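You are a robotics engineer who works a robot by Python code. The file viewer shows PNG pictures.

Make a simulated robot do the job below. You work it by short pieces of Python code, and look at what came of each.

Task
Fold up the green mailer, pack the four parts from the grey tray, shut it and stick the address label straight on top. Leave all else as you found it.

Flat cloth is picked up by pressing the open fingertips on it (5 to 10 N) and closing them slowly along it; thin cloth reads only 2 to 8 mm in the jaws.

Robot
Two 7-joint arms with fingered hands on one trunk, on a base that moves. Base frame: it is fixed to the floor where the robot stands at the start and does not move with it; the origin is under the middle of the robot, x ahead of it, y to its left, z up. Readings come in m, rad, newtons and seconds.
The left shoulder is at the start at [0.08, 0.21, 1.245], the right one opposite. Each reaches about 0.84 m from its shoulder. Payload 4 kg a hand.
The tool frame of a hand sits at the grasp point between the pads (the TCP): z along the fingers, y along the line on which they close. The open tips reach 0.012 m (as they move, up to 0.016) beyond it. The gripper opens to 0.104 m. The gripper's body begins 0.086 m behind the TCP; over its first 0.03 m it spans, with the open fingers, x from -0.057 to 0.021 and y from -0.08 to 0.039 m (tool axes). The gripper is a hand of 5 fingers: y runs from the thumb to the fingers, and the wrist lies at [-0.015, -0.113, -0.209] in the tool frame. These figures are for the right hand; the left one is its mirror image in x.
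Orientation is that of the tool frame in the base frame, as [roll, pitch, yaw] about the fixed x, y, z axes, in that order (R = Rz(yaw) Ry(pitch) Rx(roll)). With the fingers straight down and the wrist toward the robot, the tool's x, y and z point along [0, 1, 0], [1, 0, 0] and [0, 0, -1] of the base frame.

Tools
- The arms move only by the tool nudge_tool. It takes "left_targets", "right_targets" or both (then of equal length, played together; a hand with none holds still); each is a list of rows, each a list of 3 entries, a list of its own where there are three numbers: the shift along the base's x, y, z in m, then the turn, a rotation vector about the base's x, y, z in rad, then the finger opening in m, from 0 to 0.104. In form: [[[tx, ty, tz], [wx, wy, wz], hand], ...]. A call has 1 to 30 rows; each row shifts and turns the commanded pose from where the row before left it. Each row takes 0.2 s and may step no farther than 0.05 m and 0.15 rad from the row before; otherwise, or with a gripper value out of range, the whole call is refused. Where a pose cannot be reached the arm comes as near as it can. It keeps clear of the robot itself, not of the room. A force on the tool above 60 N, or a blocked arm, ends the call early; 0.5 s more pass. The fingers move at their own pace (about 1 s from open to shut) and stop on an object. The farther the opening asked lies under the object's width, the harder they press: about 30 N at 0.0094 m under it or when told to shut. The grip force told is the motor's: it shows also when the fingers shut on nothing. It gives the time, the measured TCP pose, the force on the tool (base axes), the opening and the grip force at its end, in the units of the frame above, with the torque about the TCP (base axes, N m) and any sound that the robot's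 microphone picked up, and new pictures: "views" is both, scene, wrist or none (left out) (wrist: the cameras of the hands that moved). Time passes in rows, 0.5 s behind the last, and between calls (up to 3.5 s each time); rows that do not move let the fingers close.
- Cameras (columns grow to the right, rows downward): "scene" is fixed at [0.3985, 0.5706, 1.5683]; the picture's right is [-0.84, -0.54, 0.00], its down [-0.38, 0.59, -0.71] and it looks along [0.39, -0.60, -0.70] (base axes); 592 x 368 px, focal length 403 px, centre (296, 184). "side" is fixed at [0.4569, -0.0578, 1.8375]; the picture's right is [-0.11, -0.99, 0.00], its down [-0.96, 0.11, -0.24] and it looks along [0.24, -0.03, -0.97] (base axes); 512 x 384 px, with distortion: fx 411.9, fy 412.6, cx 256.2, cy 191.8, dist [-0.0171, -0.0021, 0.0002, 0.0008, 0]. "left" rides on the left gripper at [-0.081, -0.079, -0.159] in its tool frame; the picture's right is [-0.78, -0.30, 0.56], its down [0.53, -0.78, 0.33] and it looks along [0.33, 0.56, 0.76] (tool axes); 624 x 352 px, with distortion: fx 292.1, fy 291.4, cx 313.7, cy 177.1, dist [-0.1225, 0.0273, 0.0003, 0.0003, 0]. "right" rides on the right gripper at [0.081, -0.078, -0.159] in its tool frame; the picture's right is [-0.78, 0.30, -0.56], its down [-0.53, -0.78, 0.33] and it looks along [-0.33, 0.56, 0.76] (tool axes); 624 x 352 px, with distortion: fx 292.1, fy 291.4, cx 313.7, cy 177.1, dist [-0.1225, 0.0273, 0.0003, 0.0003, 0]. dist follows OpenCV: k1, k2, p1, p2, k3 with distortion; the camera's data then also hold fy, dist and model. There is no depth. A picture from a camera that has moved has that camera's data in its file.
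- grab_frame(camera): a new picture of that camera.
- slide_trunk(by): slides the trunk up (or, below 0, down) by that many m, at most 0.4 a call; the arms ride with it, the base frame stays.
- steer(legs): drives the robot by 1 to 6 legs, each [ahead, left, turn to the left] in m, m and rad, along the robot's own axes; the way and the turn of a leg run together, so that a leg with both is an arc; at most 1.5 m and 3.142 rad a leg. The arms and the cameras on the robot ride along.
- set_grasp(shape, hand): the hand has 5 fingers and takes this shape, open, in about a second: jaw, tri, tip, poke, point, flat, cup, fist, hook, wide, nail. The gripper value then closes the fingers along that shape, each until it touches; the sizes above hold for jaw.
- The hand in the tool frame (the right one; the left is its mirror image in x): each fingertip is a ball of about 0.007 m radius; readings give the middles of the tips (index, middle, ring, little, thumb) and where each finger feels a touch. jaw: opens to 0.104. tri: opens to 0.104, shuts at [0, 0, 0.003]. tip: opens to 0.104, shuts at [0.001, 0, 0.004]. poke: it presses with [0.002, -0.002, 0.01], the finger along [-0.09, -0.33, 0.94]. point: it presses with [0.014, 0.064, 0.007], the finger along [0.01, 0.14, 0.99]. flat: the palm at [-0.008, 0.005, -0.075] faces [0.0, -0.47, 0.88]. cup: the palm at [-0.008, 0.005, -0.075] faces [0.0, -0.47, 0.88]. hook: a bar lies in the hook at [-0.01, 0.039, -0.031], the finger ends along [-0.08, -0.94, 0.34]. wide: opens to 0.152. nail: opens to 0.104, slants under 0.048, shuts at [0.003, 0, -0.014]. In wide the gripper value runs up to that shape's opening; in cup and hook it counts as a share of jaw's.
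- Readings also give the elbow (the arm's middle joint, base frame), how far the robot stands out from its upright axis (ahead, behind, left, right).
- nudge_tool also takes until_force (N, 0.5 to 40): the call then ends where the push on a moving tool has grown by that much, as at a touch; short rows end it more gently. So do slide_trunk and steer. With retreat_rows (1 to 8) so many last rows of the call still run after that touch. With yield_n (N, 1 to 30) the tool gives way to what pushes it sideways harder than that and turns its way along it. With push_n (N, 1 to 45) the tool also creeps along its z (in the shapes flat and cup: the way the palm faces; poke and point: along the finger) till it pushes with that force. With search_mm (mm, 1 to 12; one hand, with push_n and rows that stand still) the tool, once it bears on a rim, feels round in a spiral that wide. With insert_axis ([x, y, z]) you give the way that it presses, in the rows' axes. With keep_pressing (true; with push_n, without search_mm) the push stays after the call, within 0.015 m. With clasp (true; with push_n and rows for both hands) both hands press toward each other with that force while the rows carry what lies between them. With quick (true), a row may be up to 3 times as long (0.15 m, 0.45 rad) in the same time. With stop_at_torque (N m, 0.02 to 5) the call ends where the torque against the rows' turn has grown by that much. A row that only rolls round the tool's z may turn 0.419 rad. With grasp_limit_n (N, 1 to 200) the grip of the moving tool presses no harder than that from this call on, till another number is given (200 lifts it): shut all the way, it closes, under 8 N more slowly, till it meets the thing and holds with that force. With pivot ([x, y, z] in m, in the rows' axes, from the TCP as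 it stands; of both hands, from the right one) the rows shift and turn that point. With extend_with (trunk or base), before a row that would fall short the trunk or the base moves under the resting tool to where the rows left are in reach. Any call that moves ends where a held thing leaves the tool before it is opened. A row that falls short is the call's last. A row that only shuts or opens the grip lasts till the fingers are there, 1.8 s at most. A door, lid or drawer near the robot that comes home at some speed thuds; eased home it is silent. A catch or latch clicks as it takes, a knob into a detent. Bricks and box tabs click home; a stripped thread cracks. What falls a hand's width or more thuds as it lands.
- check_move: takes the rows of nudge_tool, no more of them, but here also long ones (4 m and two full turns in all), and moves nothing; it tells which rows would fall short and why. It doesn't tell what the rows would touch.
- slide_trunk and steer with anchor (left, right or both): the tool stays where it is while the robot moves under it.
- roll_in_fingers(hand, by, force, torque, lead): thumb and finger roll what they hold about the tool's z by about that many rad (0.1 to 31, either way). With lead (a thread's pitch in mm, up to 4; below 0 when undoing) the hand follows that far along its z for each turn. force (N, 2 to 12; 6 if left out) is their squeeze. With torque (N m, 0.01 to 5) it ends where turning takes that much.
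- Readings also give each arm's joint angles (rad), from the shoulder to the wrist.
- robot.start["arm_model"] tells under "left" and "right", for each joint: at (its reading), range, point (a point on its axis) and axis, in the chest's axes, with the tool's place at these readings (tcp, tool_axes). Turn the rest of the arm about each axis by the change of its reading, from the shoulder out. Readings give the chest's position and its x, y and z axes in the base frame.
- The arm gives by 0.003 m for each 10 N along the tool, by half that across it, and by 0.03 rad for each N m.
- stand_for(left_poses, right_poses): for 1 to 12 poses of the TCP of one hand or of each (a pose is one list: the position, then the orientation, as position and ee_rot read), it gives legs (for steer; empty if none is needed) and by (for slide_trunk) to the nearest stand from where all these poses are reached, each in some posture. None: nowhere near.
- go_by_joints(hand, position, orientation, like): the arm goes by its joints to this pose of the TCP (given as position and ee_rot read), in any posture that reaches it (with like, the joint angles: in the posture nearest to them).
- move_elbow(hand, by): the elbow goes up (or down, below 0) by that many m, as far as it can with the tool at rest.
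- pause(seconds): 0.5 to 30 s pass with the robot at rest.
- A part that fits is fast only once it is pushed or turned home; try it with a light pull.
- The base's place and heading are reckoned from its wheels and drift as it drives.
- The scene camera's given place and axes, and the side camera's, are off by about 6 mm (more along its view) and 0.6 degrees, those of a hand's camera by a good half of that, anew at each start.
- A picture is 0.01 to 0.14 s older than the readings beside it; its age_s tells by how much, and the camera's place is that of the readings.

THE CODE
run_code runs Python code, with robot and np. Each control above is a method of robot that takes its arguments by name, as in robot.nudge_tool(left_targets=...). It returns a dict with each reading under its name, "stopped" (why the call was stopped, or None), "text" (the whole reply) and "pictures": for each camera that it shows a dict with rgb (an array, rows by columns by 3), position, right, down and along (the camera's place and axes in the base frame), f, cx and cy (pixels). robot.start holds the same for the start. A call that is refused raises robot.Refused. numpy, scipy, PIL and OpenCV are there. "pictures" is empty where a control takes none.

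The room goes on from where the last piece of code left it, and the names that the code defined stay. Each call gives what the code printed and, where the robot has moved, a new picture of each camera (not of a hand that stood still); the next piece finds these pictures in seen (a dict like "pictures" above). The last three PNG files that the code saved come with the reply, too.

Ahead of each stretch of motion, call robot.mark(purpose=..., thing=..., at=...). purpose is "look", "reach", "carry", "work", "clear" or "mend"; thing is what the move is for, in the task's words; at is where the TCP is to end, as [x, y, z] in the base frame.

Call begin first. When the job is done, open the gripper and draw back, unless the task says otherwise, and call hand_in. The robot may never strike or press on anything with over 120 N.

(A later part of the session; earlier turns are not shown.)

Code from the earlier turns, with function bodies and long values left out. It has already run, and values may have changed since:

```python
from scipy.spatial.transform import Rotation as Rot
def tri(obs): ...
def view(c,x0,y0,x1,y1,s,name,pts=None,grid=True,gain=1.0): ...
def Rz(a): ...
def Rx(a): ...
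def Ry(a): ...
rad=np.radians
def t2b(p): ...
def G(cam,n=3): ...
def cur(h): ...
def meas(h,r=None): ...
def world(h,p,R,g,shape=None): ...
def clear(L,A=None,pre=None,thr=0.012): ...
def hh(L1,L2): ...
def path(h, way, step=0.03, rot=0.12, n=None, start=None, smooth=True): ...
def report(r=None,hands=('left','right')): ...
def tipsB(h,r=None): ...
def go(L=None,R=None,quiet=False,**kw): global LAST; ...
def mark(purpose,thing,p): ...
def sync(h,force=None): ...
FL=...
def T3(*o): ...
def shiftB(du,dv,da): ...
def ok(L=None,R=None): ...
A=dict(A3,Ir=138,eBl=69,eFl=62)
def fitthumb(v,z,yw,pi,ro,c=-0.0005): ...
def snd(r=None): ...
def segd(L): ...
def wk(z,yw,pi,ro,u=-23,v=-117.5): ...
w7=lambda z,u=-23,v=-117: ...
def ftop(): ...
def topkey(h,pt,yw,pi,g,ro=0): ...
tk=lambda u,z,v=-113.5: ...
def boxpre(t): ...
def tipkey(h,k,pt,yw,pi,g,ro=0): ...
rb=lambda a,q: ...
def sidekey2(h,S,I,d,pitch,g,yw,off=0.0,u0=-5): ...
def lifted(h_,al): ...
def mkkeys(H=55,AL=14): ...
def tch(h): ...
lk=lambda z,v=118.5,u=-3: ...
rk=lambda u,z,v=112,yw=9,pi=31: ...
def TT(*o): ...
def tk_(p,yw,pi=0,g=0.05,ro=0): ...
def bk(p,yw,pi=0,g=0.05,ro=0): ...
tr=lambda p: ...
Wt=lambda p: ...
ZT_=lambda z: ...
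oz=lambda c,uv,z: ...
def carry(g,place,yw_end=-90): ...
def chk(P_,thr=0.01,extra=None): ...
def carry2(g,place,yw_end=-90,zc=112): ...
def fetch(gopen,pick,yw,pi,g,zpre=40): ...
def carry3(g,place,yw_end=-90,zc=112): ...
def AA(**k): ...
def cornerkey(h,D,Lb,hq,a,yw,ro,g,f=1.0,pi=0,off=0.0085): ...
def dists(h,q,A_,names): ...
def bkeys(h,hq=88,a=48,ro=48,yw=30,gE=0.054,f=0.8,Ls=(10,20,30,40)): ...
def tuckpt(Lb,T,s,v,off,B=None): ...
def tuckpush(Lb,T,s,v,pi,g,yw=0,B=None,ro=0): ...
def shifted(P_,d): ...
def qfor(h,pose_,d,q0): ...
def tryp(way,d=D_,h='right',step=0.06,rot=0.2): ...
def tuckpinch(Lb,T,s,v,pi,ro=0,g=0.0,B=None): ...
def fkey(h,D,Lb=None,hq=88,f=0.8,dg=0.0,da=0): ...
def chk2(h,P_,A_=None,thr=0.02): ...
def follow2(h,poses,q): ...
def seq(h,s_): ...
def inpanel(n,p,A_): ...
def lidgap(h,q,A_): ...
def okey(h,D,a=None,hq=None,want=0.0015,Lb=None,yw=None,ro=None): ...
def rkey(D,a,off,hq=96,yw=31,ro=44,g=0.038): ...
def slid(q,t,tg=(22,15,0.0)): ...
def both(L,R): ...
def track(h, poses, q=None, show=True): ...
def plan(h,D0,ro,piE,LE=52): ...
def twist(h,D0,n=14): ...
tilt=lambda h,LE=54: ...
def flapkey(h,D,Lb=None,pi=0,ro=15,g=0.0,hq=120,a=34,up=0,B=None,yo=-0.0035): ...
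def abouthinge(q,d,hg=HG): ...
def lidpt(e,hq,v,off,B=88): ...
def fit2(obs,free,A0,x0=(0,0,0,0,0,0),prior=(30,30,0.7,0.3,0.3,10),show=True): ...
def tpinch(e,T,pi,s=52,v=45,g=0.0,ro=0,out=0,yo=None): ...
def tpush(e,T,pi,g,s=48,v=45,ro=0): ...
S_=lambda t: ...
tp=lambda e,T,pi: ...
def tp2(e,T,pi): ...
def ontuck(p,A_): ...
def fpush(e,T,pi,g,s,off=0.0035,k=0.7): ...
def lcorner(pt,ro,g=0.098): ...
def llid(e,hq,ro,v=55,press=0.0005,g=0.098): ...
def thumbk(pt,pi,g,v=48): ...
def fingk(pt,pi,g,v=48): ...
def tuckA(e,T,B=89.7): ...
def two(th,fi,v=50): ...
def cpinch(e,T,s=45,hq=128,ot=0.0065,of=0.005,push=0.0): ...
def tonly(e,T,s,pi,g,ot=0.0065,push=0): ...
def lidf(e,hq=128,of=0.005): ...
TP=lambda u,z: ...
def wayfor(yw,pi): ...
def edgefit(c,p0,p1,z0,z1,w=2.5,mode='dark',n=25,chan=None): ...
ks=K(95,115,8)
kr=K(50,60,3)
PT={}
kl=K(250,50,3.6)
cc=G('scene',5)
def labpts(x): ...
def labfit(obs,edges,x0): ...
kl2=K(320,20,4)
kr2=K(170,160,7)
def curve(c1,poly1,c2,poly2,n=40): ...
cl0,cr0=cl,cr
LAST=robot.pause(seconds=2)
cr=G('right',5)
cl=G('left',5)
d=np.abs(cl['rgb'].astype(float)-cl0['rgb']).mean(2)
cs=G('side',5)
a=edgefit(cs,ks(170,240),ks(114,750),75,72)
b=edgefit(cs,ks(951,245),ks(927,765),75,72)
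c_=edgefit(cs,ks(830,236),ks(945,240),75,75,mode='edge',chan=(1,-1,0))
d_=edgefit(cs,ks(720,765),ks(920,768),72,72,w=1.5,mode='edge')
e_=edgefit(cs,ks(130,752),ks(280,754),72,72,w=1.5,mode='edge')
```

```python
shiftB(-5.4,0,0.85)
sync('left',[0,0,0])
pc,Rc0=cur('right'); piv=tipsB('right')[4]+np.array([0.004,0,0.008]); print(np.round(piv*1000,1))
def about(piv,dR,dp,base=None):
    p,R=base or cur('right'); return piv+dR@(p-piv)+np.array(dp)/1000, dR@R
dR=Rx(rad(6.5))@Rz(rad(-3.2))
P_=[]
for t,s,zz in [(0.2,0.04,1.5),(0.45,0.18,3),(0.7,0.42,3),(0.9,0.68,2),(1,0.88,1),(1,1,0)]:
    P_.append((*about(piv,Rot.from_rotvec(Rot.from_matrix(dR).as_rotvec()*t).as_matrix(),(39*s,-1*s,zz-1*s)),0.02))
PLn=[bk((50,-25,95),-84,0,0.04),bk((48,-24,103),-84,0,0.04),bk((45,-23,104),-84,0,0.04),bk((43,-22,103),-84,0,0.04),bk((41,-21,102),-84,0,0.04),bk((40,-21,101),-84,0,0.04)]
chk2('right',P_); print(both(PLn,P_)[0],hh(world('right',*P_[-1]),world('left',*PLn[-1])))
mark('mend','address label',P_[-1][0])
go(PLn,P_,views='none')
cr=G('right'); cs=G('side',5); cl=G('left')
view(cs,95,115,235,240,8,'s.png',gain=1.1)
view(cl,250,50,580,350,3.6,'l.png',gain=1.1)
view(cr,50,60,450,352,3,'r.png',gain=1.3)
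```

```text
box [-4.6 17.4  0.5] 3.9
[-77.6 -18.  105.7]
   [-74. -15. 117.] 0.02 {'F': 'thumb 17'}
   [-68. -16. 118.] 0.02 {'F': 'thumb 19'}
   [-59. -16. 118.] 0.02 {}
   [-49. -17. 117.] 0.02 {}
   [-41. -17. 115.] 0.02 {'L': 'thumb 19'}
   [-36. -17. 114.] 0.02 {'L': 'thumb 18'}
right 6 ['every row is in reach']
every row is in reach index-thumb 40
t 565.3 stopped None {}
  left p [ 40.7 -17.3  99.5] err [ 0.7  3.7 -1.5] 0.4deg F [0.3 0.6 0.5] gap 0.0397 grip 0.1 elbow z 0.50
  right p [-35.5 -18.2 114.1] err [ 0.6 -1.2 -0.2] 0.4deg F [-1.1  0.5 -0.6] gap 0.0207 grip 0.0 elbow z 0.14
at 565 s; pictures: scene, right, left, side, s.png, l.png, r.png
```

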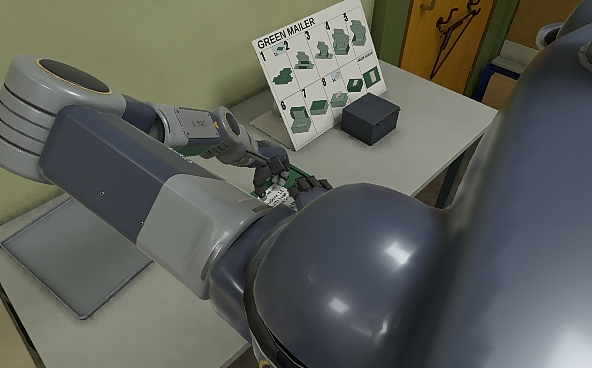

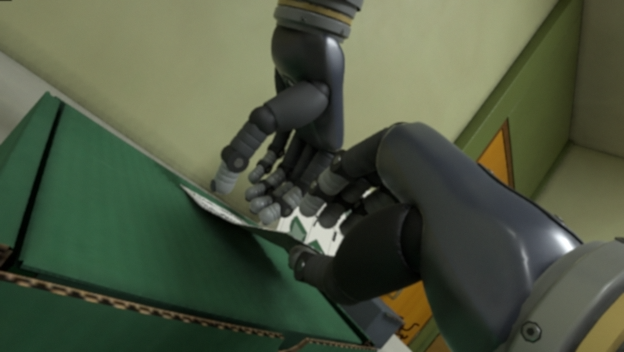

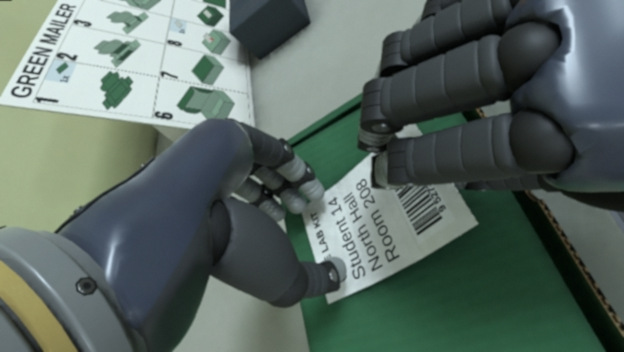

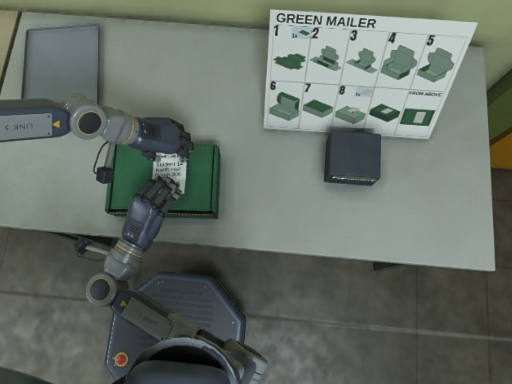

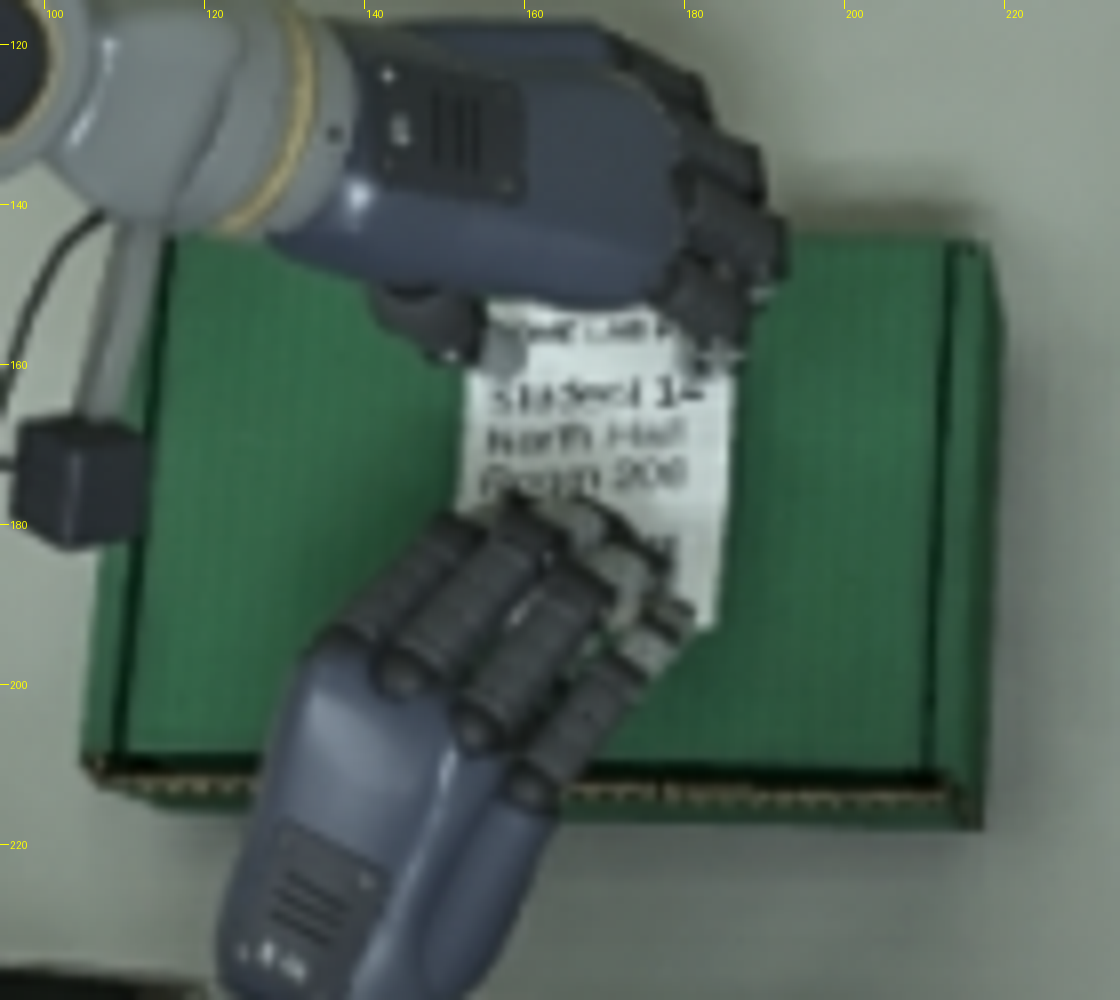

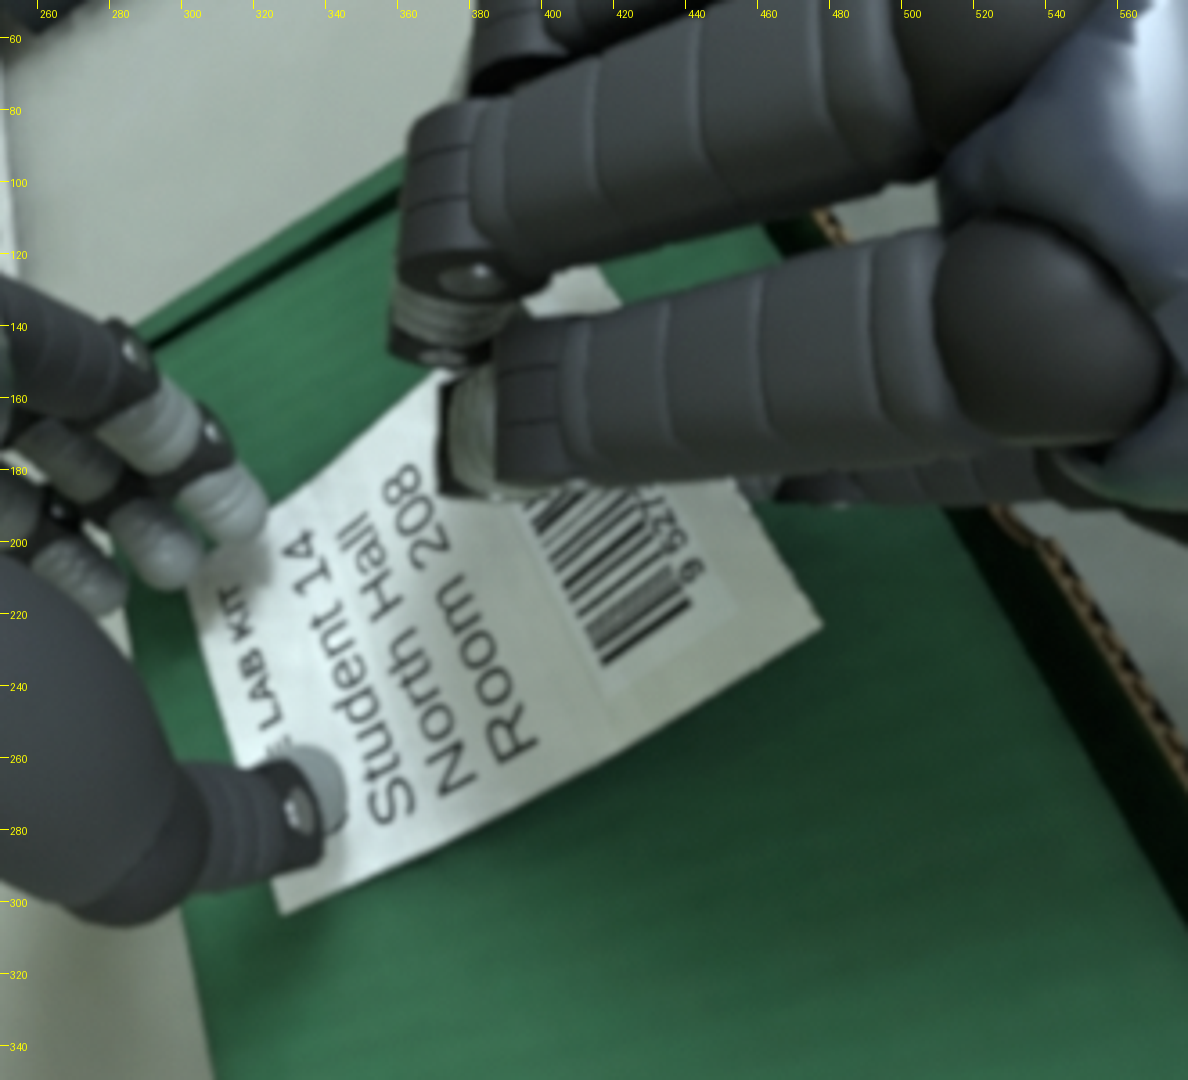

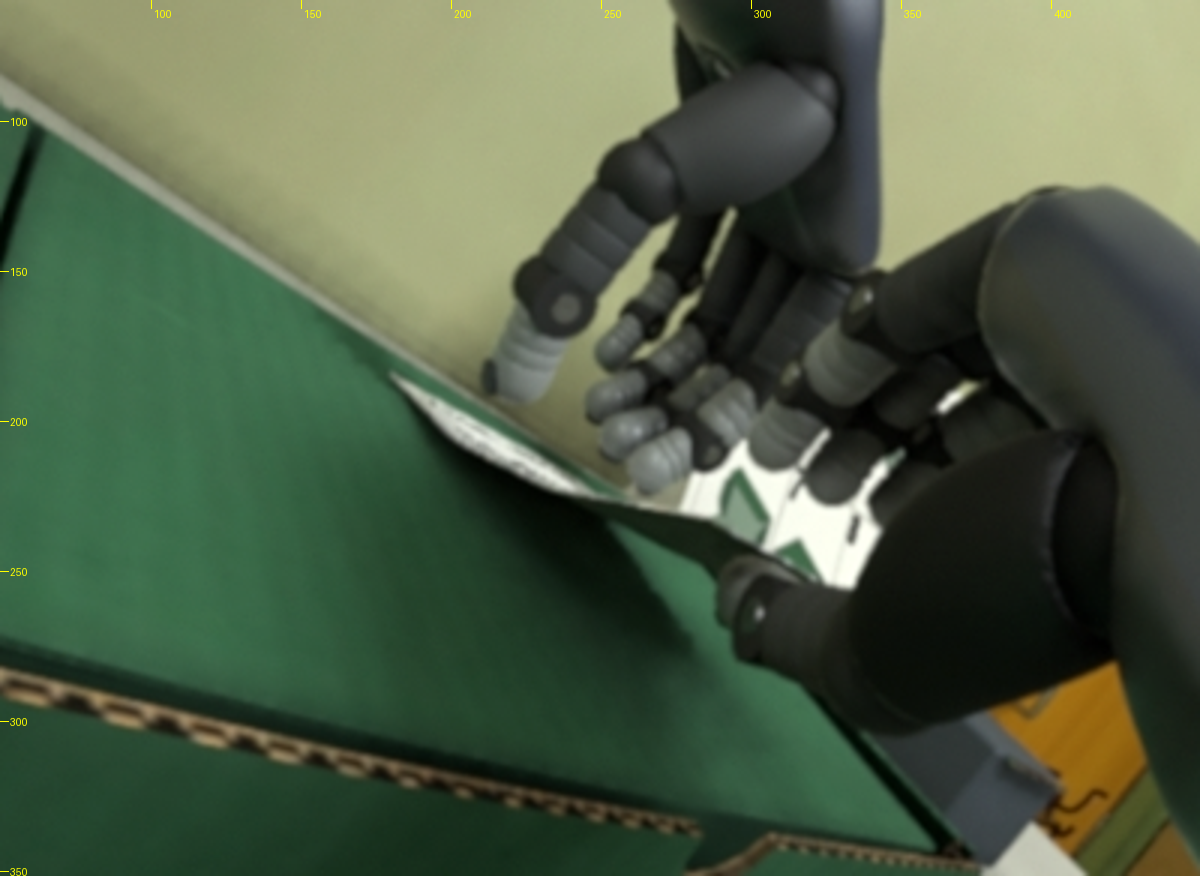

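```python
print('far edge (left)',edgefit(cl,kl(186,598),kl(238,760),74.5,74.5,w=2.5,mode='edge'))
print('far edge (side)',edgefit(cs,ks(490,299),ks(545,299),74.5,74.5,w=1.6,mode='edge'))
print('back (left)',edgefit(cl,kl(182,912),kl(214,1075),75,75,w=2.5,mode='edge',chan=(1,-1,0)))
print('right gap (left)',edgefit(cl,kl(160,342),kl(395,197),75,73.5,w=4))
for k,o in {'FL':[(cl,kl(281,915)),(cr,kr(390,372))],'NL':[(cl,kl(824,626)),(cr,kr(715,518))],'NR':[(cl,kl(596,262)),(cs,ks(716,630))]}.items():
    X,e=tri(o); PT[k]=t2b(X)*1000; print(k,np.round(PT[k],1),e)
d=PT['FL']-PT['NL']; print('left edge yaw',np.degrees(np.arctan2(d[1],d[0])))
print('right edge'); Re=curve(cl,[kl(*p) for p in[(272,507),(330,468),(435,372)]],cs,[ks(*p) for p in[(742,320),(734,420),(724,540),(716,630)]])
print('left edge'); Le=curve(cl,[kl(*p) for p in[(281,915),(450,835),(620,748),(824,626)]],cs,[ks(*p) for p in[(473,290),(467,390),(460,500),(440,620)]])
print(np.round(tipsB('left')*1000,1))
```

```text
far edge (left) (array([ 62.1, -27.2,  74.5]), np.float64(4.54), 0.08)
far edge (side) (array([59.1, 11.9, 74.5]), np.float64(-1.86), 0.21)
back (left) (array([79.8, 32.8, 75. ]), np.float64(0.67), 0.1)
right gap (left) (array([  20.6, -116. ,   74.2]), np.float64(0.64), 0.04)
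FL [59.5 24.3 73.5] [2.3, 2.0]
NL [-50.8  15.9 108.5] [0.1, 0.1]
NR [-44.6 -57.3  99.6] [1.8, 0.5]
left edge yaw 4.343713353640181
right edge
   [ 35.5 -55.   79.7] [0.2, 0.1] 23
   [ 18.9 -55.2  82.5] [0.2, 0.1] 44
   [-10.8 -56.9  93.1] [0.2, 0.1] 73
left edge
   [55.6 23.8 78.8] [0.2, 0.1] 7
   [15.9 20.9 86.3] [0.0, 0.0] 55
   [-17.5  18.7  95.5] [0.0, 0.0] 92
   [-48.5  16.2 115.1] [6.2, 1.2] 119
[[ 37.4 -45.1  95.7]
 [ 54.6 -42.9  95.9]
 [ 71.8 -42.7  98.6]
 [ 86.9 -42.3 110.9]
 [ 37.5  11.9  96.2]]
at 565 s; pictures: none, as the robot has not moved
```

```python
piv=np.array([0.030,-0.016,0.08])
P_=[(*about(piv,Rz(rad(-3.7*t)),(1.0*t,0,-2*t)),0.02) for t in(0.3,0.7,1)]
PLn=path('left',[bk((40,-18,96),-84,0,0.04)],n=3)
print(both(PLn,P_)[0])
mark('mend','address label',P_[-1][0])
go(PLn,P_,views='none')
cr=G('right'); cs=G('side',5); cl=G('left')
view(cs,95,115,235,240,8,'s.png',gain=1.1)
view(cl,250,50,580,350,3.6,'l.png',gain=1.1)
view(cr,50,60,450,352,3,'r.png',gain=1.3)
```

```text
every row is in reach
t 566.5 stopped None {}
  left p [ 39.4 -16.7  93.5] err [-0.6  1.3 -2.5] 0.4deg F [-1.   0.1  0. ] gap 0.0397 grip 0.0 elbow z 0.49
  right p [-33.7 -13.4 111.4] err [ 1.4 -0.6 -0.9] 0.3deg F [-0.   0.2  1.6] gap 0.0207 grip 0.0 elbow z 0.14
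at 567 s; pictures: scene, right, left, side, s.png, l.png, r.png
```

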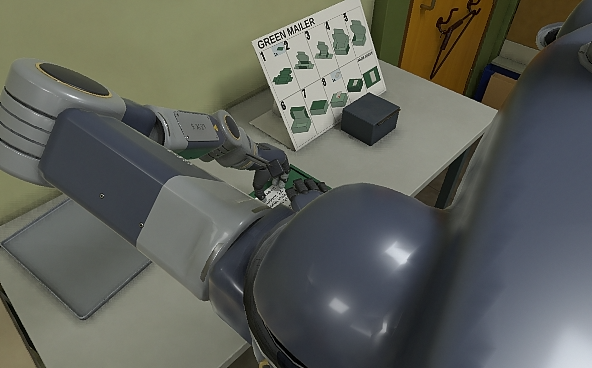

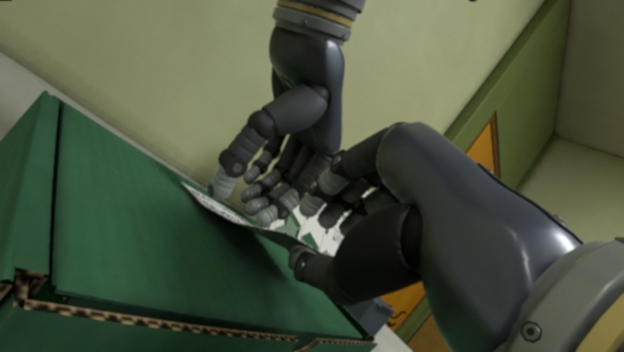

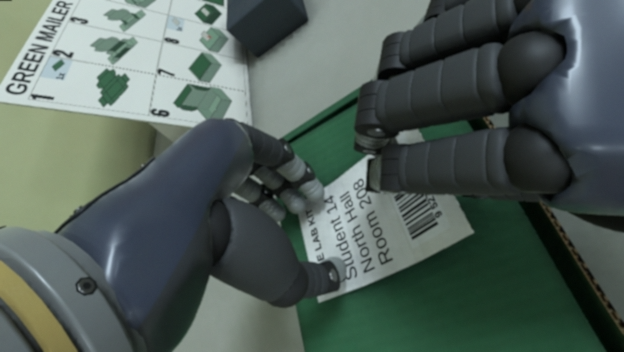

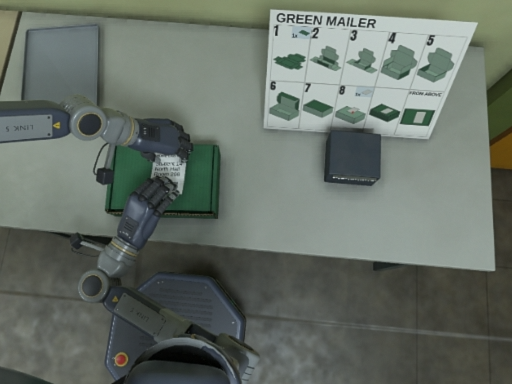

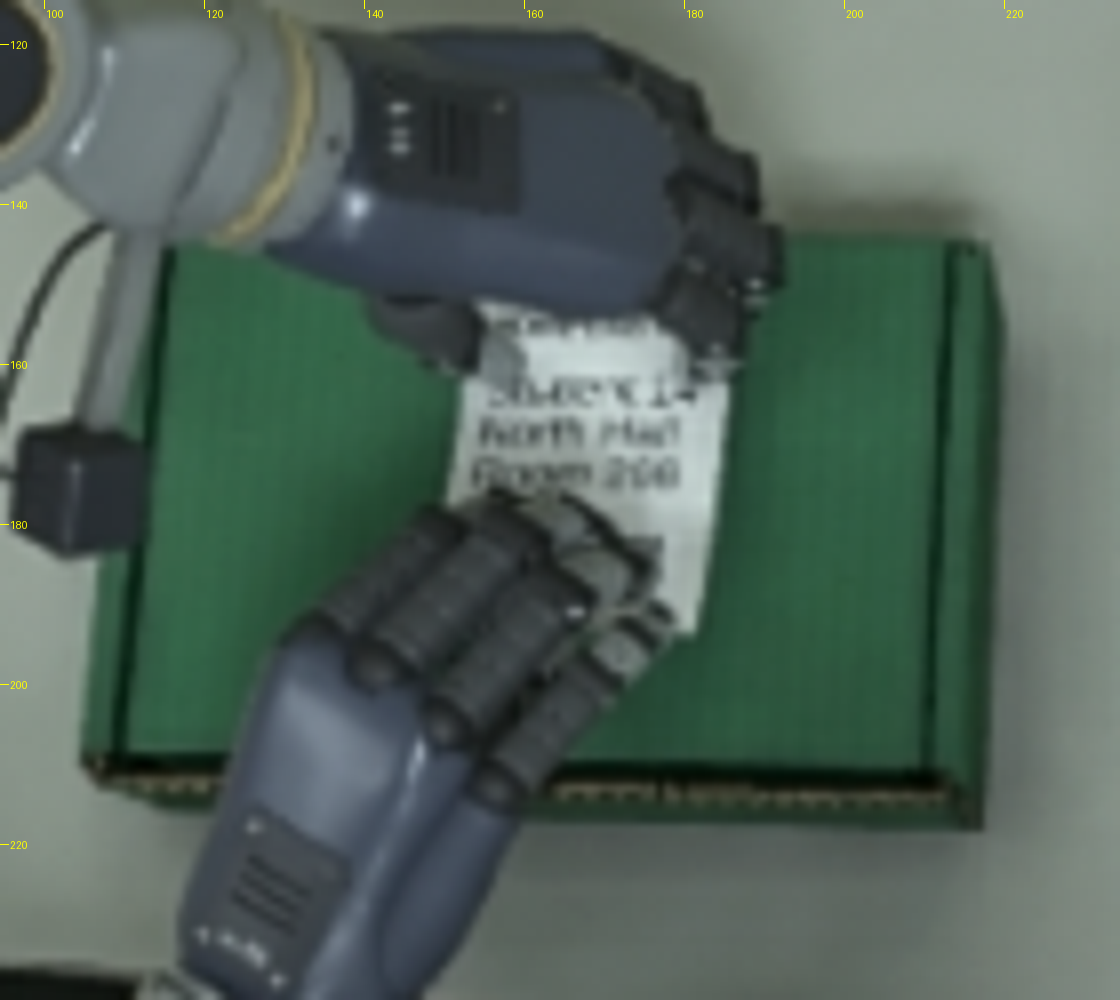

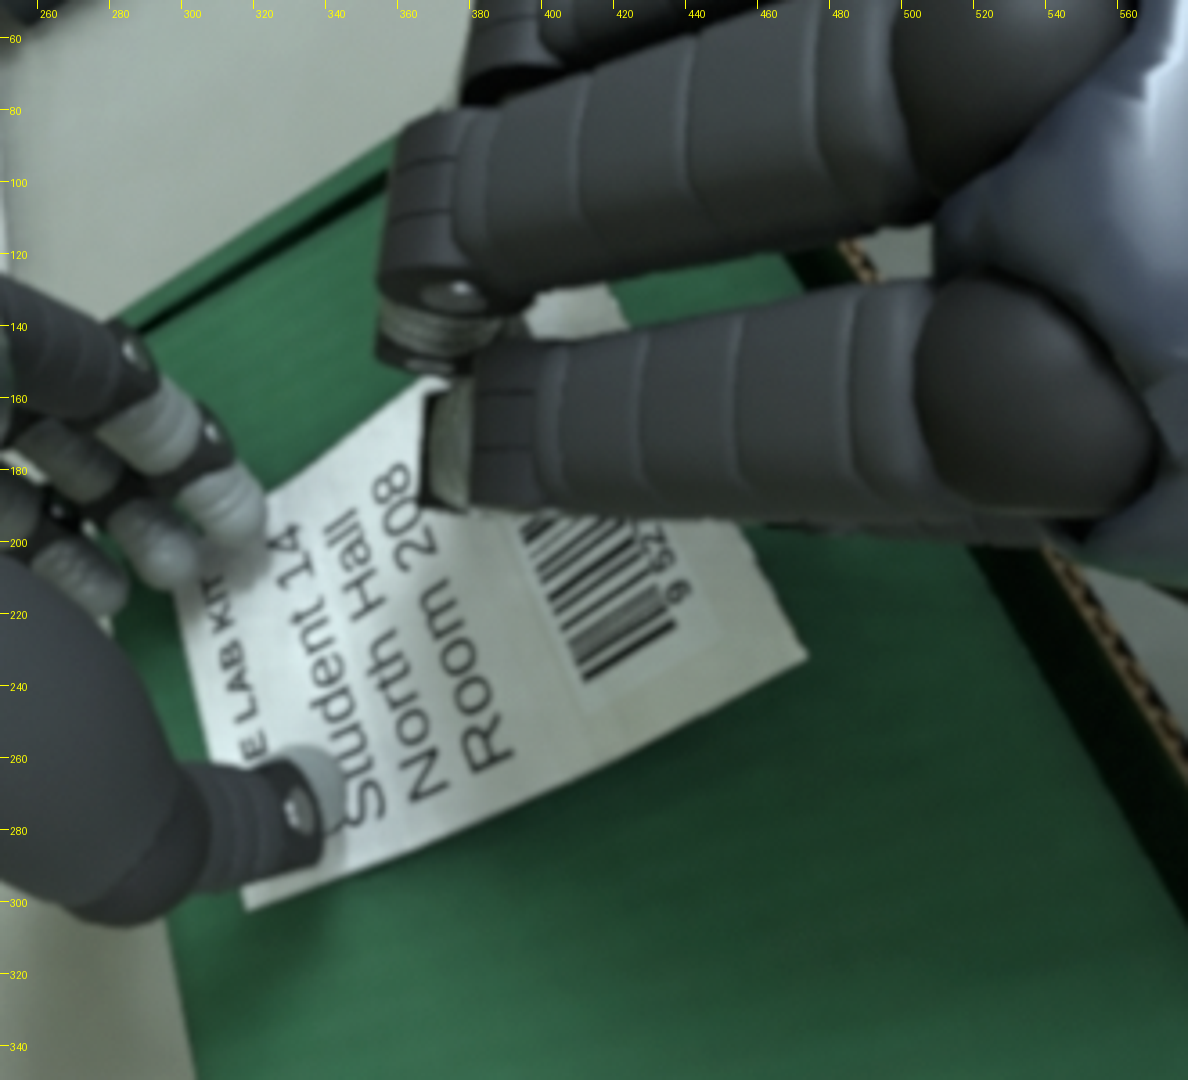

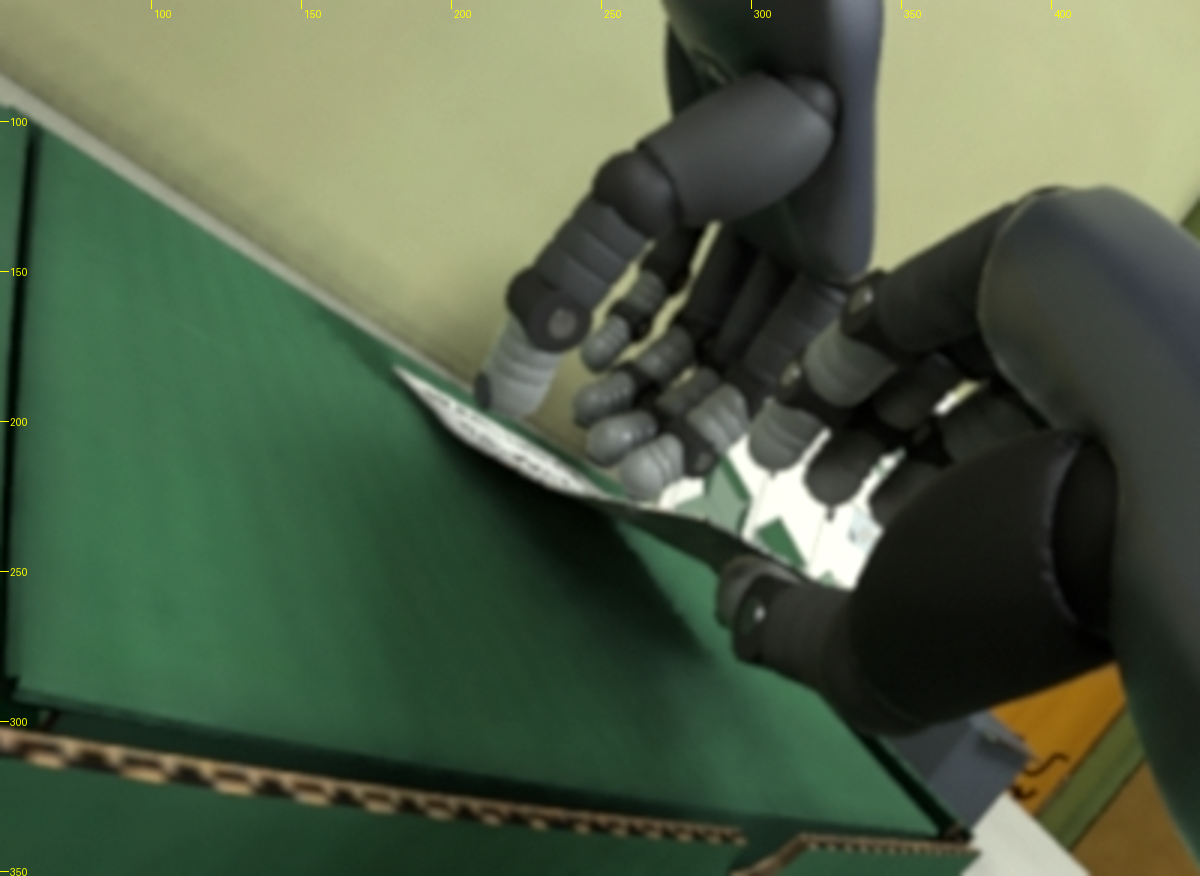

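```python
print('far edge (left)',edgefit(cl,kl(174,602),kl(212,760),74.5,74.5,w=2.5,mode='edge'))
print('back (left)',edgefit(cl,kl(164,922),kl(196,1075),75,75,w=2.5,mode='edge',chan=(1,-1,0)))
print('right gap (left)',edgefit(cl,kl(150,326),kl(385,180),75,73.5,w=4))
for k,o in {'FL':[(cl,kl(246,911)),(cr,kr(393,366))],'NL':[(cl,kl(809,657)),(cr,kr(707,521))],'NR':[(cl,kl(605,284)),(cs,ks(696,637))]}.items():
    X,e=tri(o); PT[k]=t2b(X)*1000; print(k,np.round(PT[k],1),e)
d=PT['FL']-PT['NL']; print('left edge yaw',np.degrees(np.arctan2(d[1],d[0])))
print('right edge'); Re=curve(cl,[kl(*p) for p in[(272,491),(330,452),(422,380)]],cs,[ks(*p) for p in[(738,320),(728,410),(712,540),(696,637)]])
```

```text
far edge (left) (array([ 63.7, -21.8,  74.5]), np.float64(1.34), 0.03)
back (left) (array([80.3, 37.5, 75. ]), np.float64(1.25), 0.09)
right gap (left) (array([  20.2, -112.7,   74.2]), np.float64(0.6), 0.06)
FL [61.8 25.5 75.2] [0.4, 0.3]
NL [-47.7  23.  106.4] [2.1, 1.8]
NR [-44.  -50.2  90.5] [0.9, 0.2]
left edge yaw 1.2759242812203395
right edge
   [ 33.5 -52.5  76.7] [0.1, 0.0] 30
   [ 17.3 -52.4  79.9] [0.1, 0.0] 49
   [ -7.5 -52.6  87. ] [0.2, 0.1] 72
at 567 s; pictures: none, as the robot has not moved
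```

```python
sync('left',[0,0,0])
mark('work','address label',np.array([.040,-.015,.084]))
pc,Rc0=cur('right')
go(path('left',[bk((40,-15,86.5),-84,0,0.04)],n=3),path('right',[(pc+[0.001,0,-0.001],Rc0,0.02)],n=3),views='none')
q=cur('left'); go([(q[0],q[1],0.04)]*8,None,push_n=18,keep_pressing=True,views='none'); print(tch('left'),snd() if callable(globals().get('snd')) and snd.__code__.co_argcount==0 else '')
cr=G('right'); cs=G('side',5); cl=G('left')
view(cs,95,115,235,240,8,'s.png',gain=1.1)
view(cl,250,50,580,350,3.6,'l.png',gain=1.1)
view(cr,50,60,450,352,3,'r.png',gain=1.3)
print([l for l in LAST['text'].split('\n') if 'ound' in l or 'heard' in l])
```

```text
t 568.2 stopped None {}
  left p [ 39.8 -13.6  87. ] err [-0.2  1.4  0.5] 0.1deg F [0.4 0.5 0.7] gap 0.0397 grip 0.1 elbow z 0.49
  right p [-32.2 -14.  110.5] err [ 1.9 -1.2 -0.8] 0.4deg F [-0.6 -0.1  0.5] gap 0.0207 grip 0.1 elbow z 0.14
t 570.3 stopped None {'left_mean force': [-1.15, 1.76, 15.84], 'left_touch': [[-0.0102, 0.0294, 0.012], [0.0146, 0.0248, 0.0114], None, None, [-0.0037, -0.0329, 0.0117]], 'right_mean force': [0.03, -0.11, -0.09]}
  left p [ 40.3 -14.6  84.1] err [-0.2  0.3  4.8] 0.0deg F [-2.8  2.5 19.2] gap 0.0412 grip 0.2 elbow z 0.48
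  right p [-33.6 -13.9 112.1] err [ 0.5 -1.1  0.8] 0.4deg F [-0.6  0.3 -0.4] gap 0.0207 grip 0.0 elbow z 0.14
[array([ 33.4, -45. ,  72.2]), array([ 57.6, -37.7,  72.8]), None, None, array([33.1, 17.6, 72.2])] 
[]
at 570 s; pictures: scene, left, side, s.png, l.png, r.png
```

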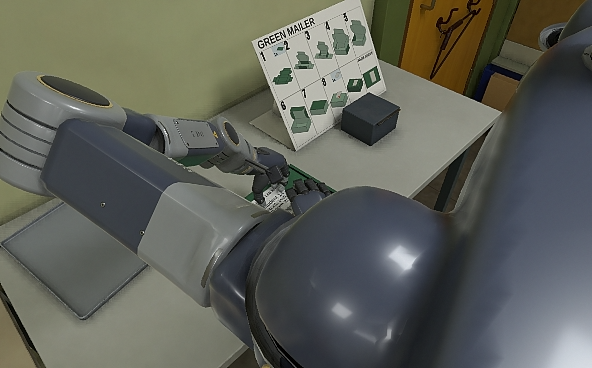

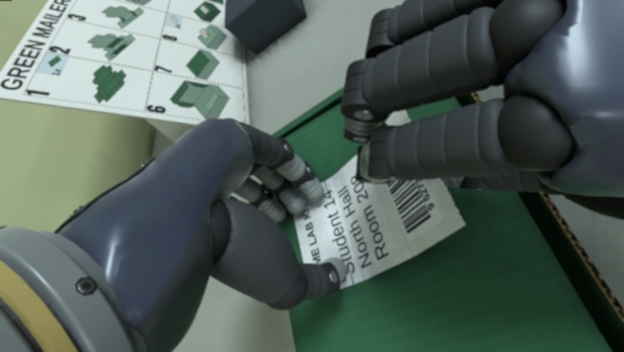

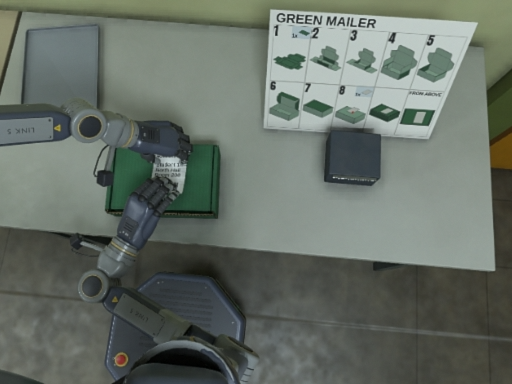

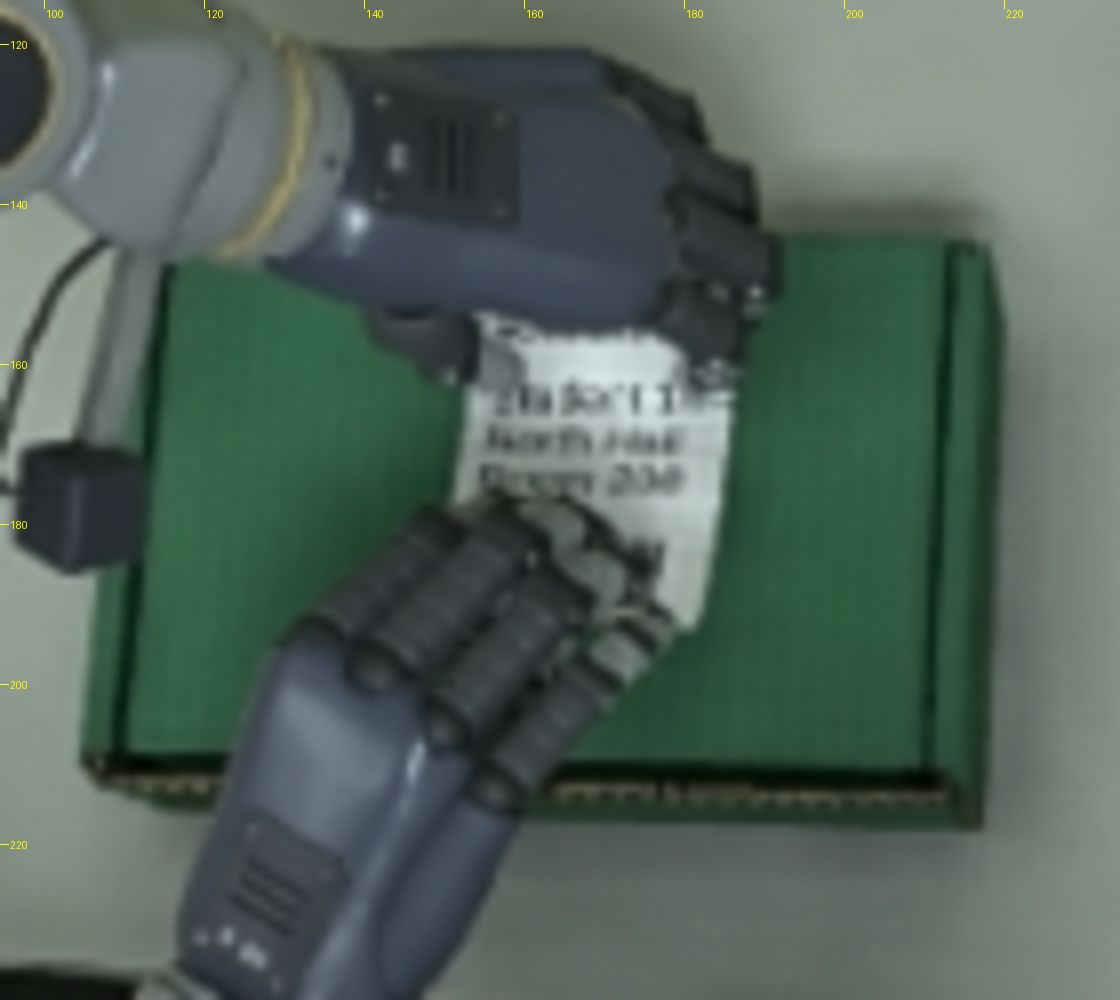

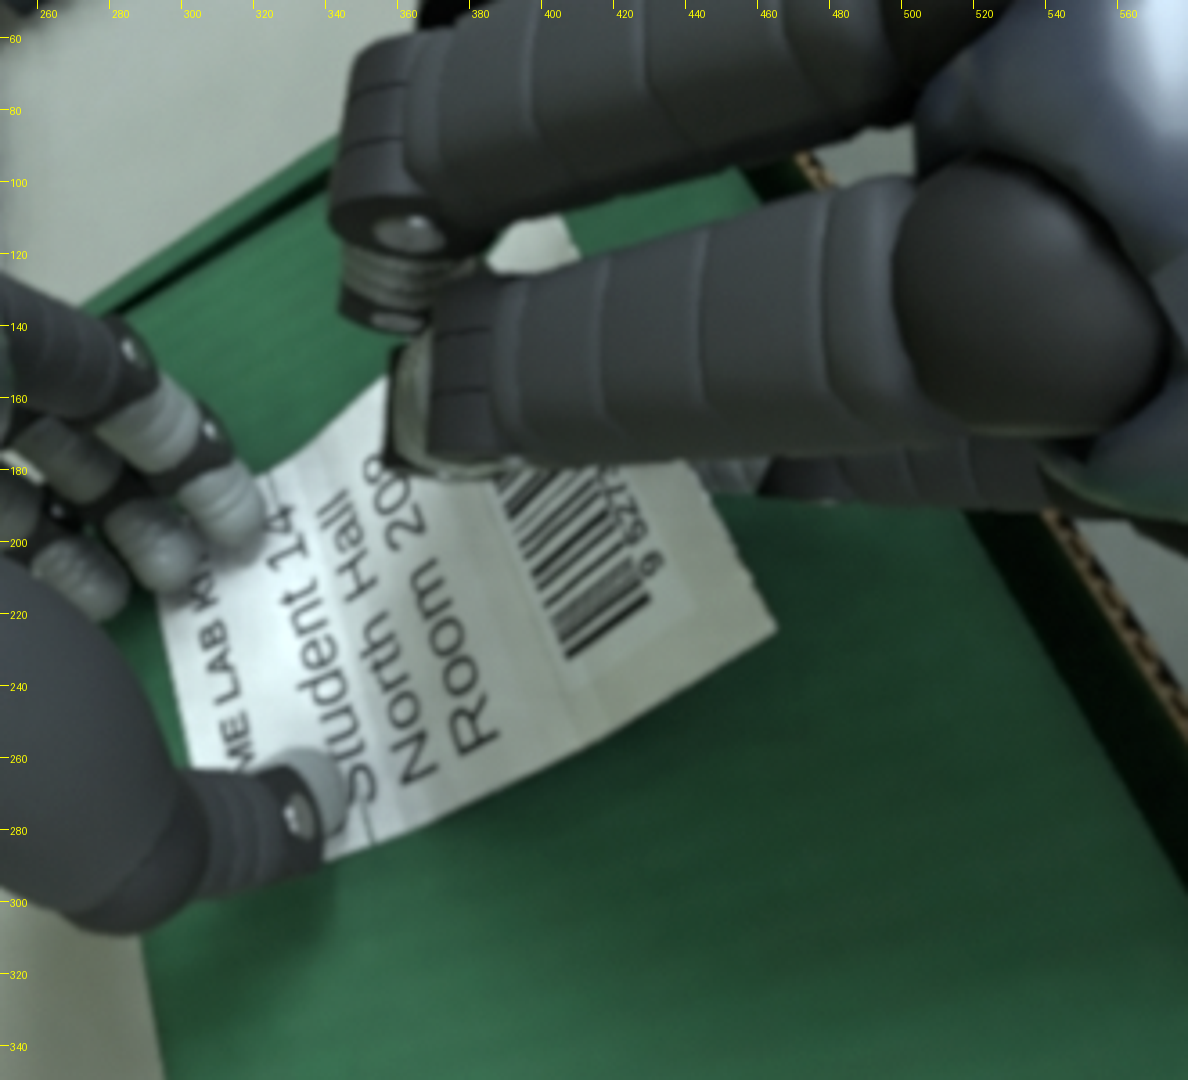

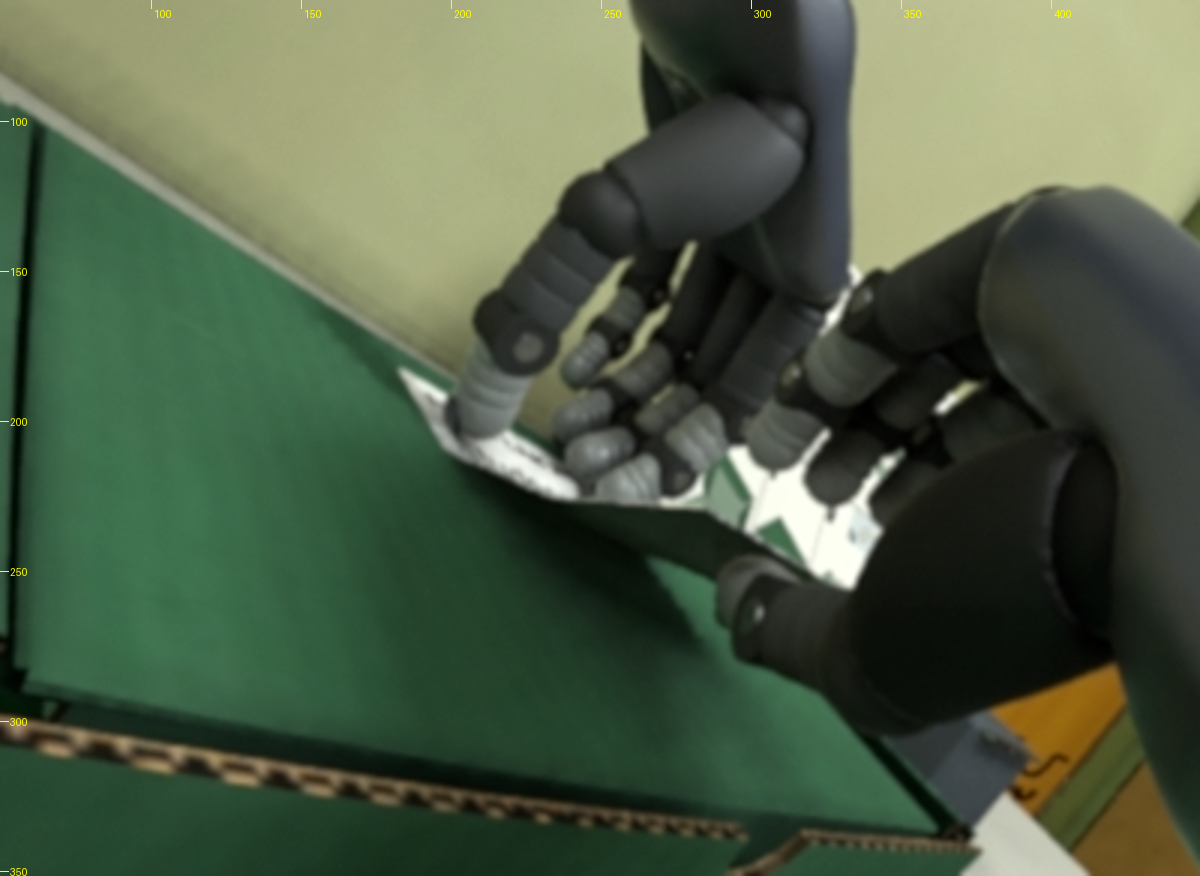

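```python
print('far edge (left)',edgefit(cl,kl(158,610),kl(191,760),74,74,w=2.5,mode='edge'))
print('back (left)',edgefit(cl,kl(140,945),kl(164,1075),75,75,w=2.5,mode='edge',chan=(1,-1,0)))
print('right gap (left)',edgefit(cl,kl(130,303),kl(328,180),75,73.5,w=4))
piv=tipsB('right')[4]; print(np.round(piv*1000,1))
P_=[(*about(piv,Ry(rad(a)),(-du,0,dz)),0.02) for a,du,dz in[(4,1,0),(8,3,0),(12,6,0),(16,10,0),(20,14,0),(24,19,0),(27,25,0),(29,31,1)]]
for q in P_: print(np.round(q[0]*1000),hh(world('right',*q),world('left',*meas('left'),0.04)),{k:v for k,v in clear(world('right',*q),A,thr=0.015).items() if k!='base'})
ok(R=P_)
mark('clear','address label',P_[-1][0])
go(None,P_,until_force=7,views='none'); print(tch('left'))
cr=G('right'); cs=G('side',5); cl=G('left')
view(cs,95,115,235,240,8,'s.png',gain=1.1)
view(cl,250,50,580,350,3.6,'l.png',gain=1.1)
view(cr,50,20,450,352,3,'r.png',gain=1.3)
```

```text
far edge (left) (array([ 61.3, -19.3,  74. ]), np.float64(1.66), 0.05)
back (left) (array([78.6, 38.8, 75. ]), np.float64(1.93), 0.1)
right gap (left) (array([  23.8, -115. ,   74.2]), np.float64(0.83), 0.05)
[-41.1 -12.6  94.9]
[-34. -13. 111.] index-thumb 33 {}
[-35. -13. 110.] index-thumb 31 {}
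[-37. -13. 109.] index-thumb 30 {}
[-40. -13. 109.] index-thumb 30 {}
[-43. -13. 108.] index-thumb 29 {}
[-47. -13. 107.] index-thumb 30 {}
[-52. -13. 106.] index-thumb 33 {}
[-58. -13. 107.] index-thumb 37 {}
t 573.2 stopped None {'left_touch': [None, [0.0133, 0.0252, 0.012], None, None, [-0.0029, -0.0303, 0.0117]]}
  left p [ 40.2 -14.7  84.6] err [-0.3  0.1  5.3] 0.2deg F [-2.6  3.7 18.9] gap 0.0378 grip 0.2 elbow z 0.48
  right p [-57.7 -12.6 106.9] err [0.3 0.2 0. ] 0.3deg F [ 0.7 -0.  -0.1] gap 0.0207 grip 0.1 elbow z 0.14
[None, array([ 56.3, -38.4,  72.8]), None, None, array([34.1, 15. , 72.6])]
at 573 s; pictures: scene, right, left, side, s.png, l.png, r.png
```

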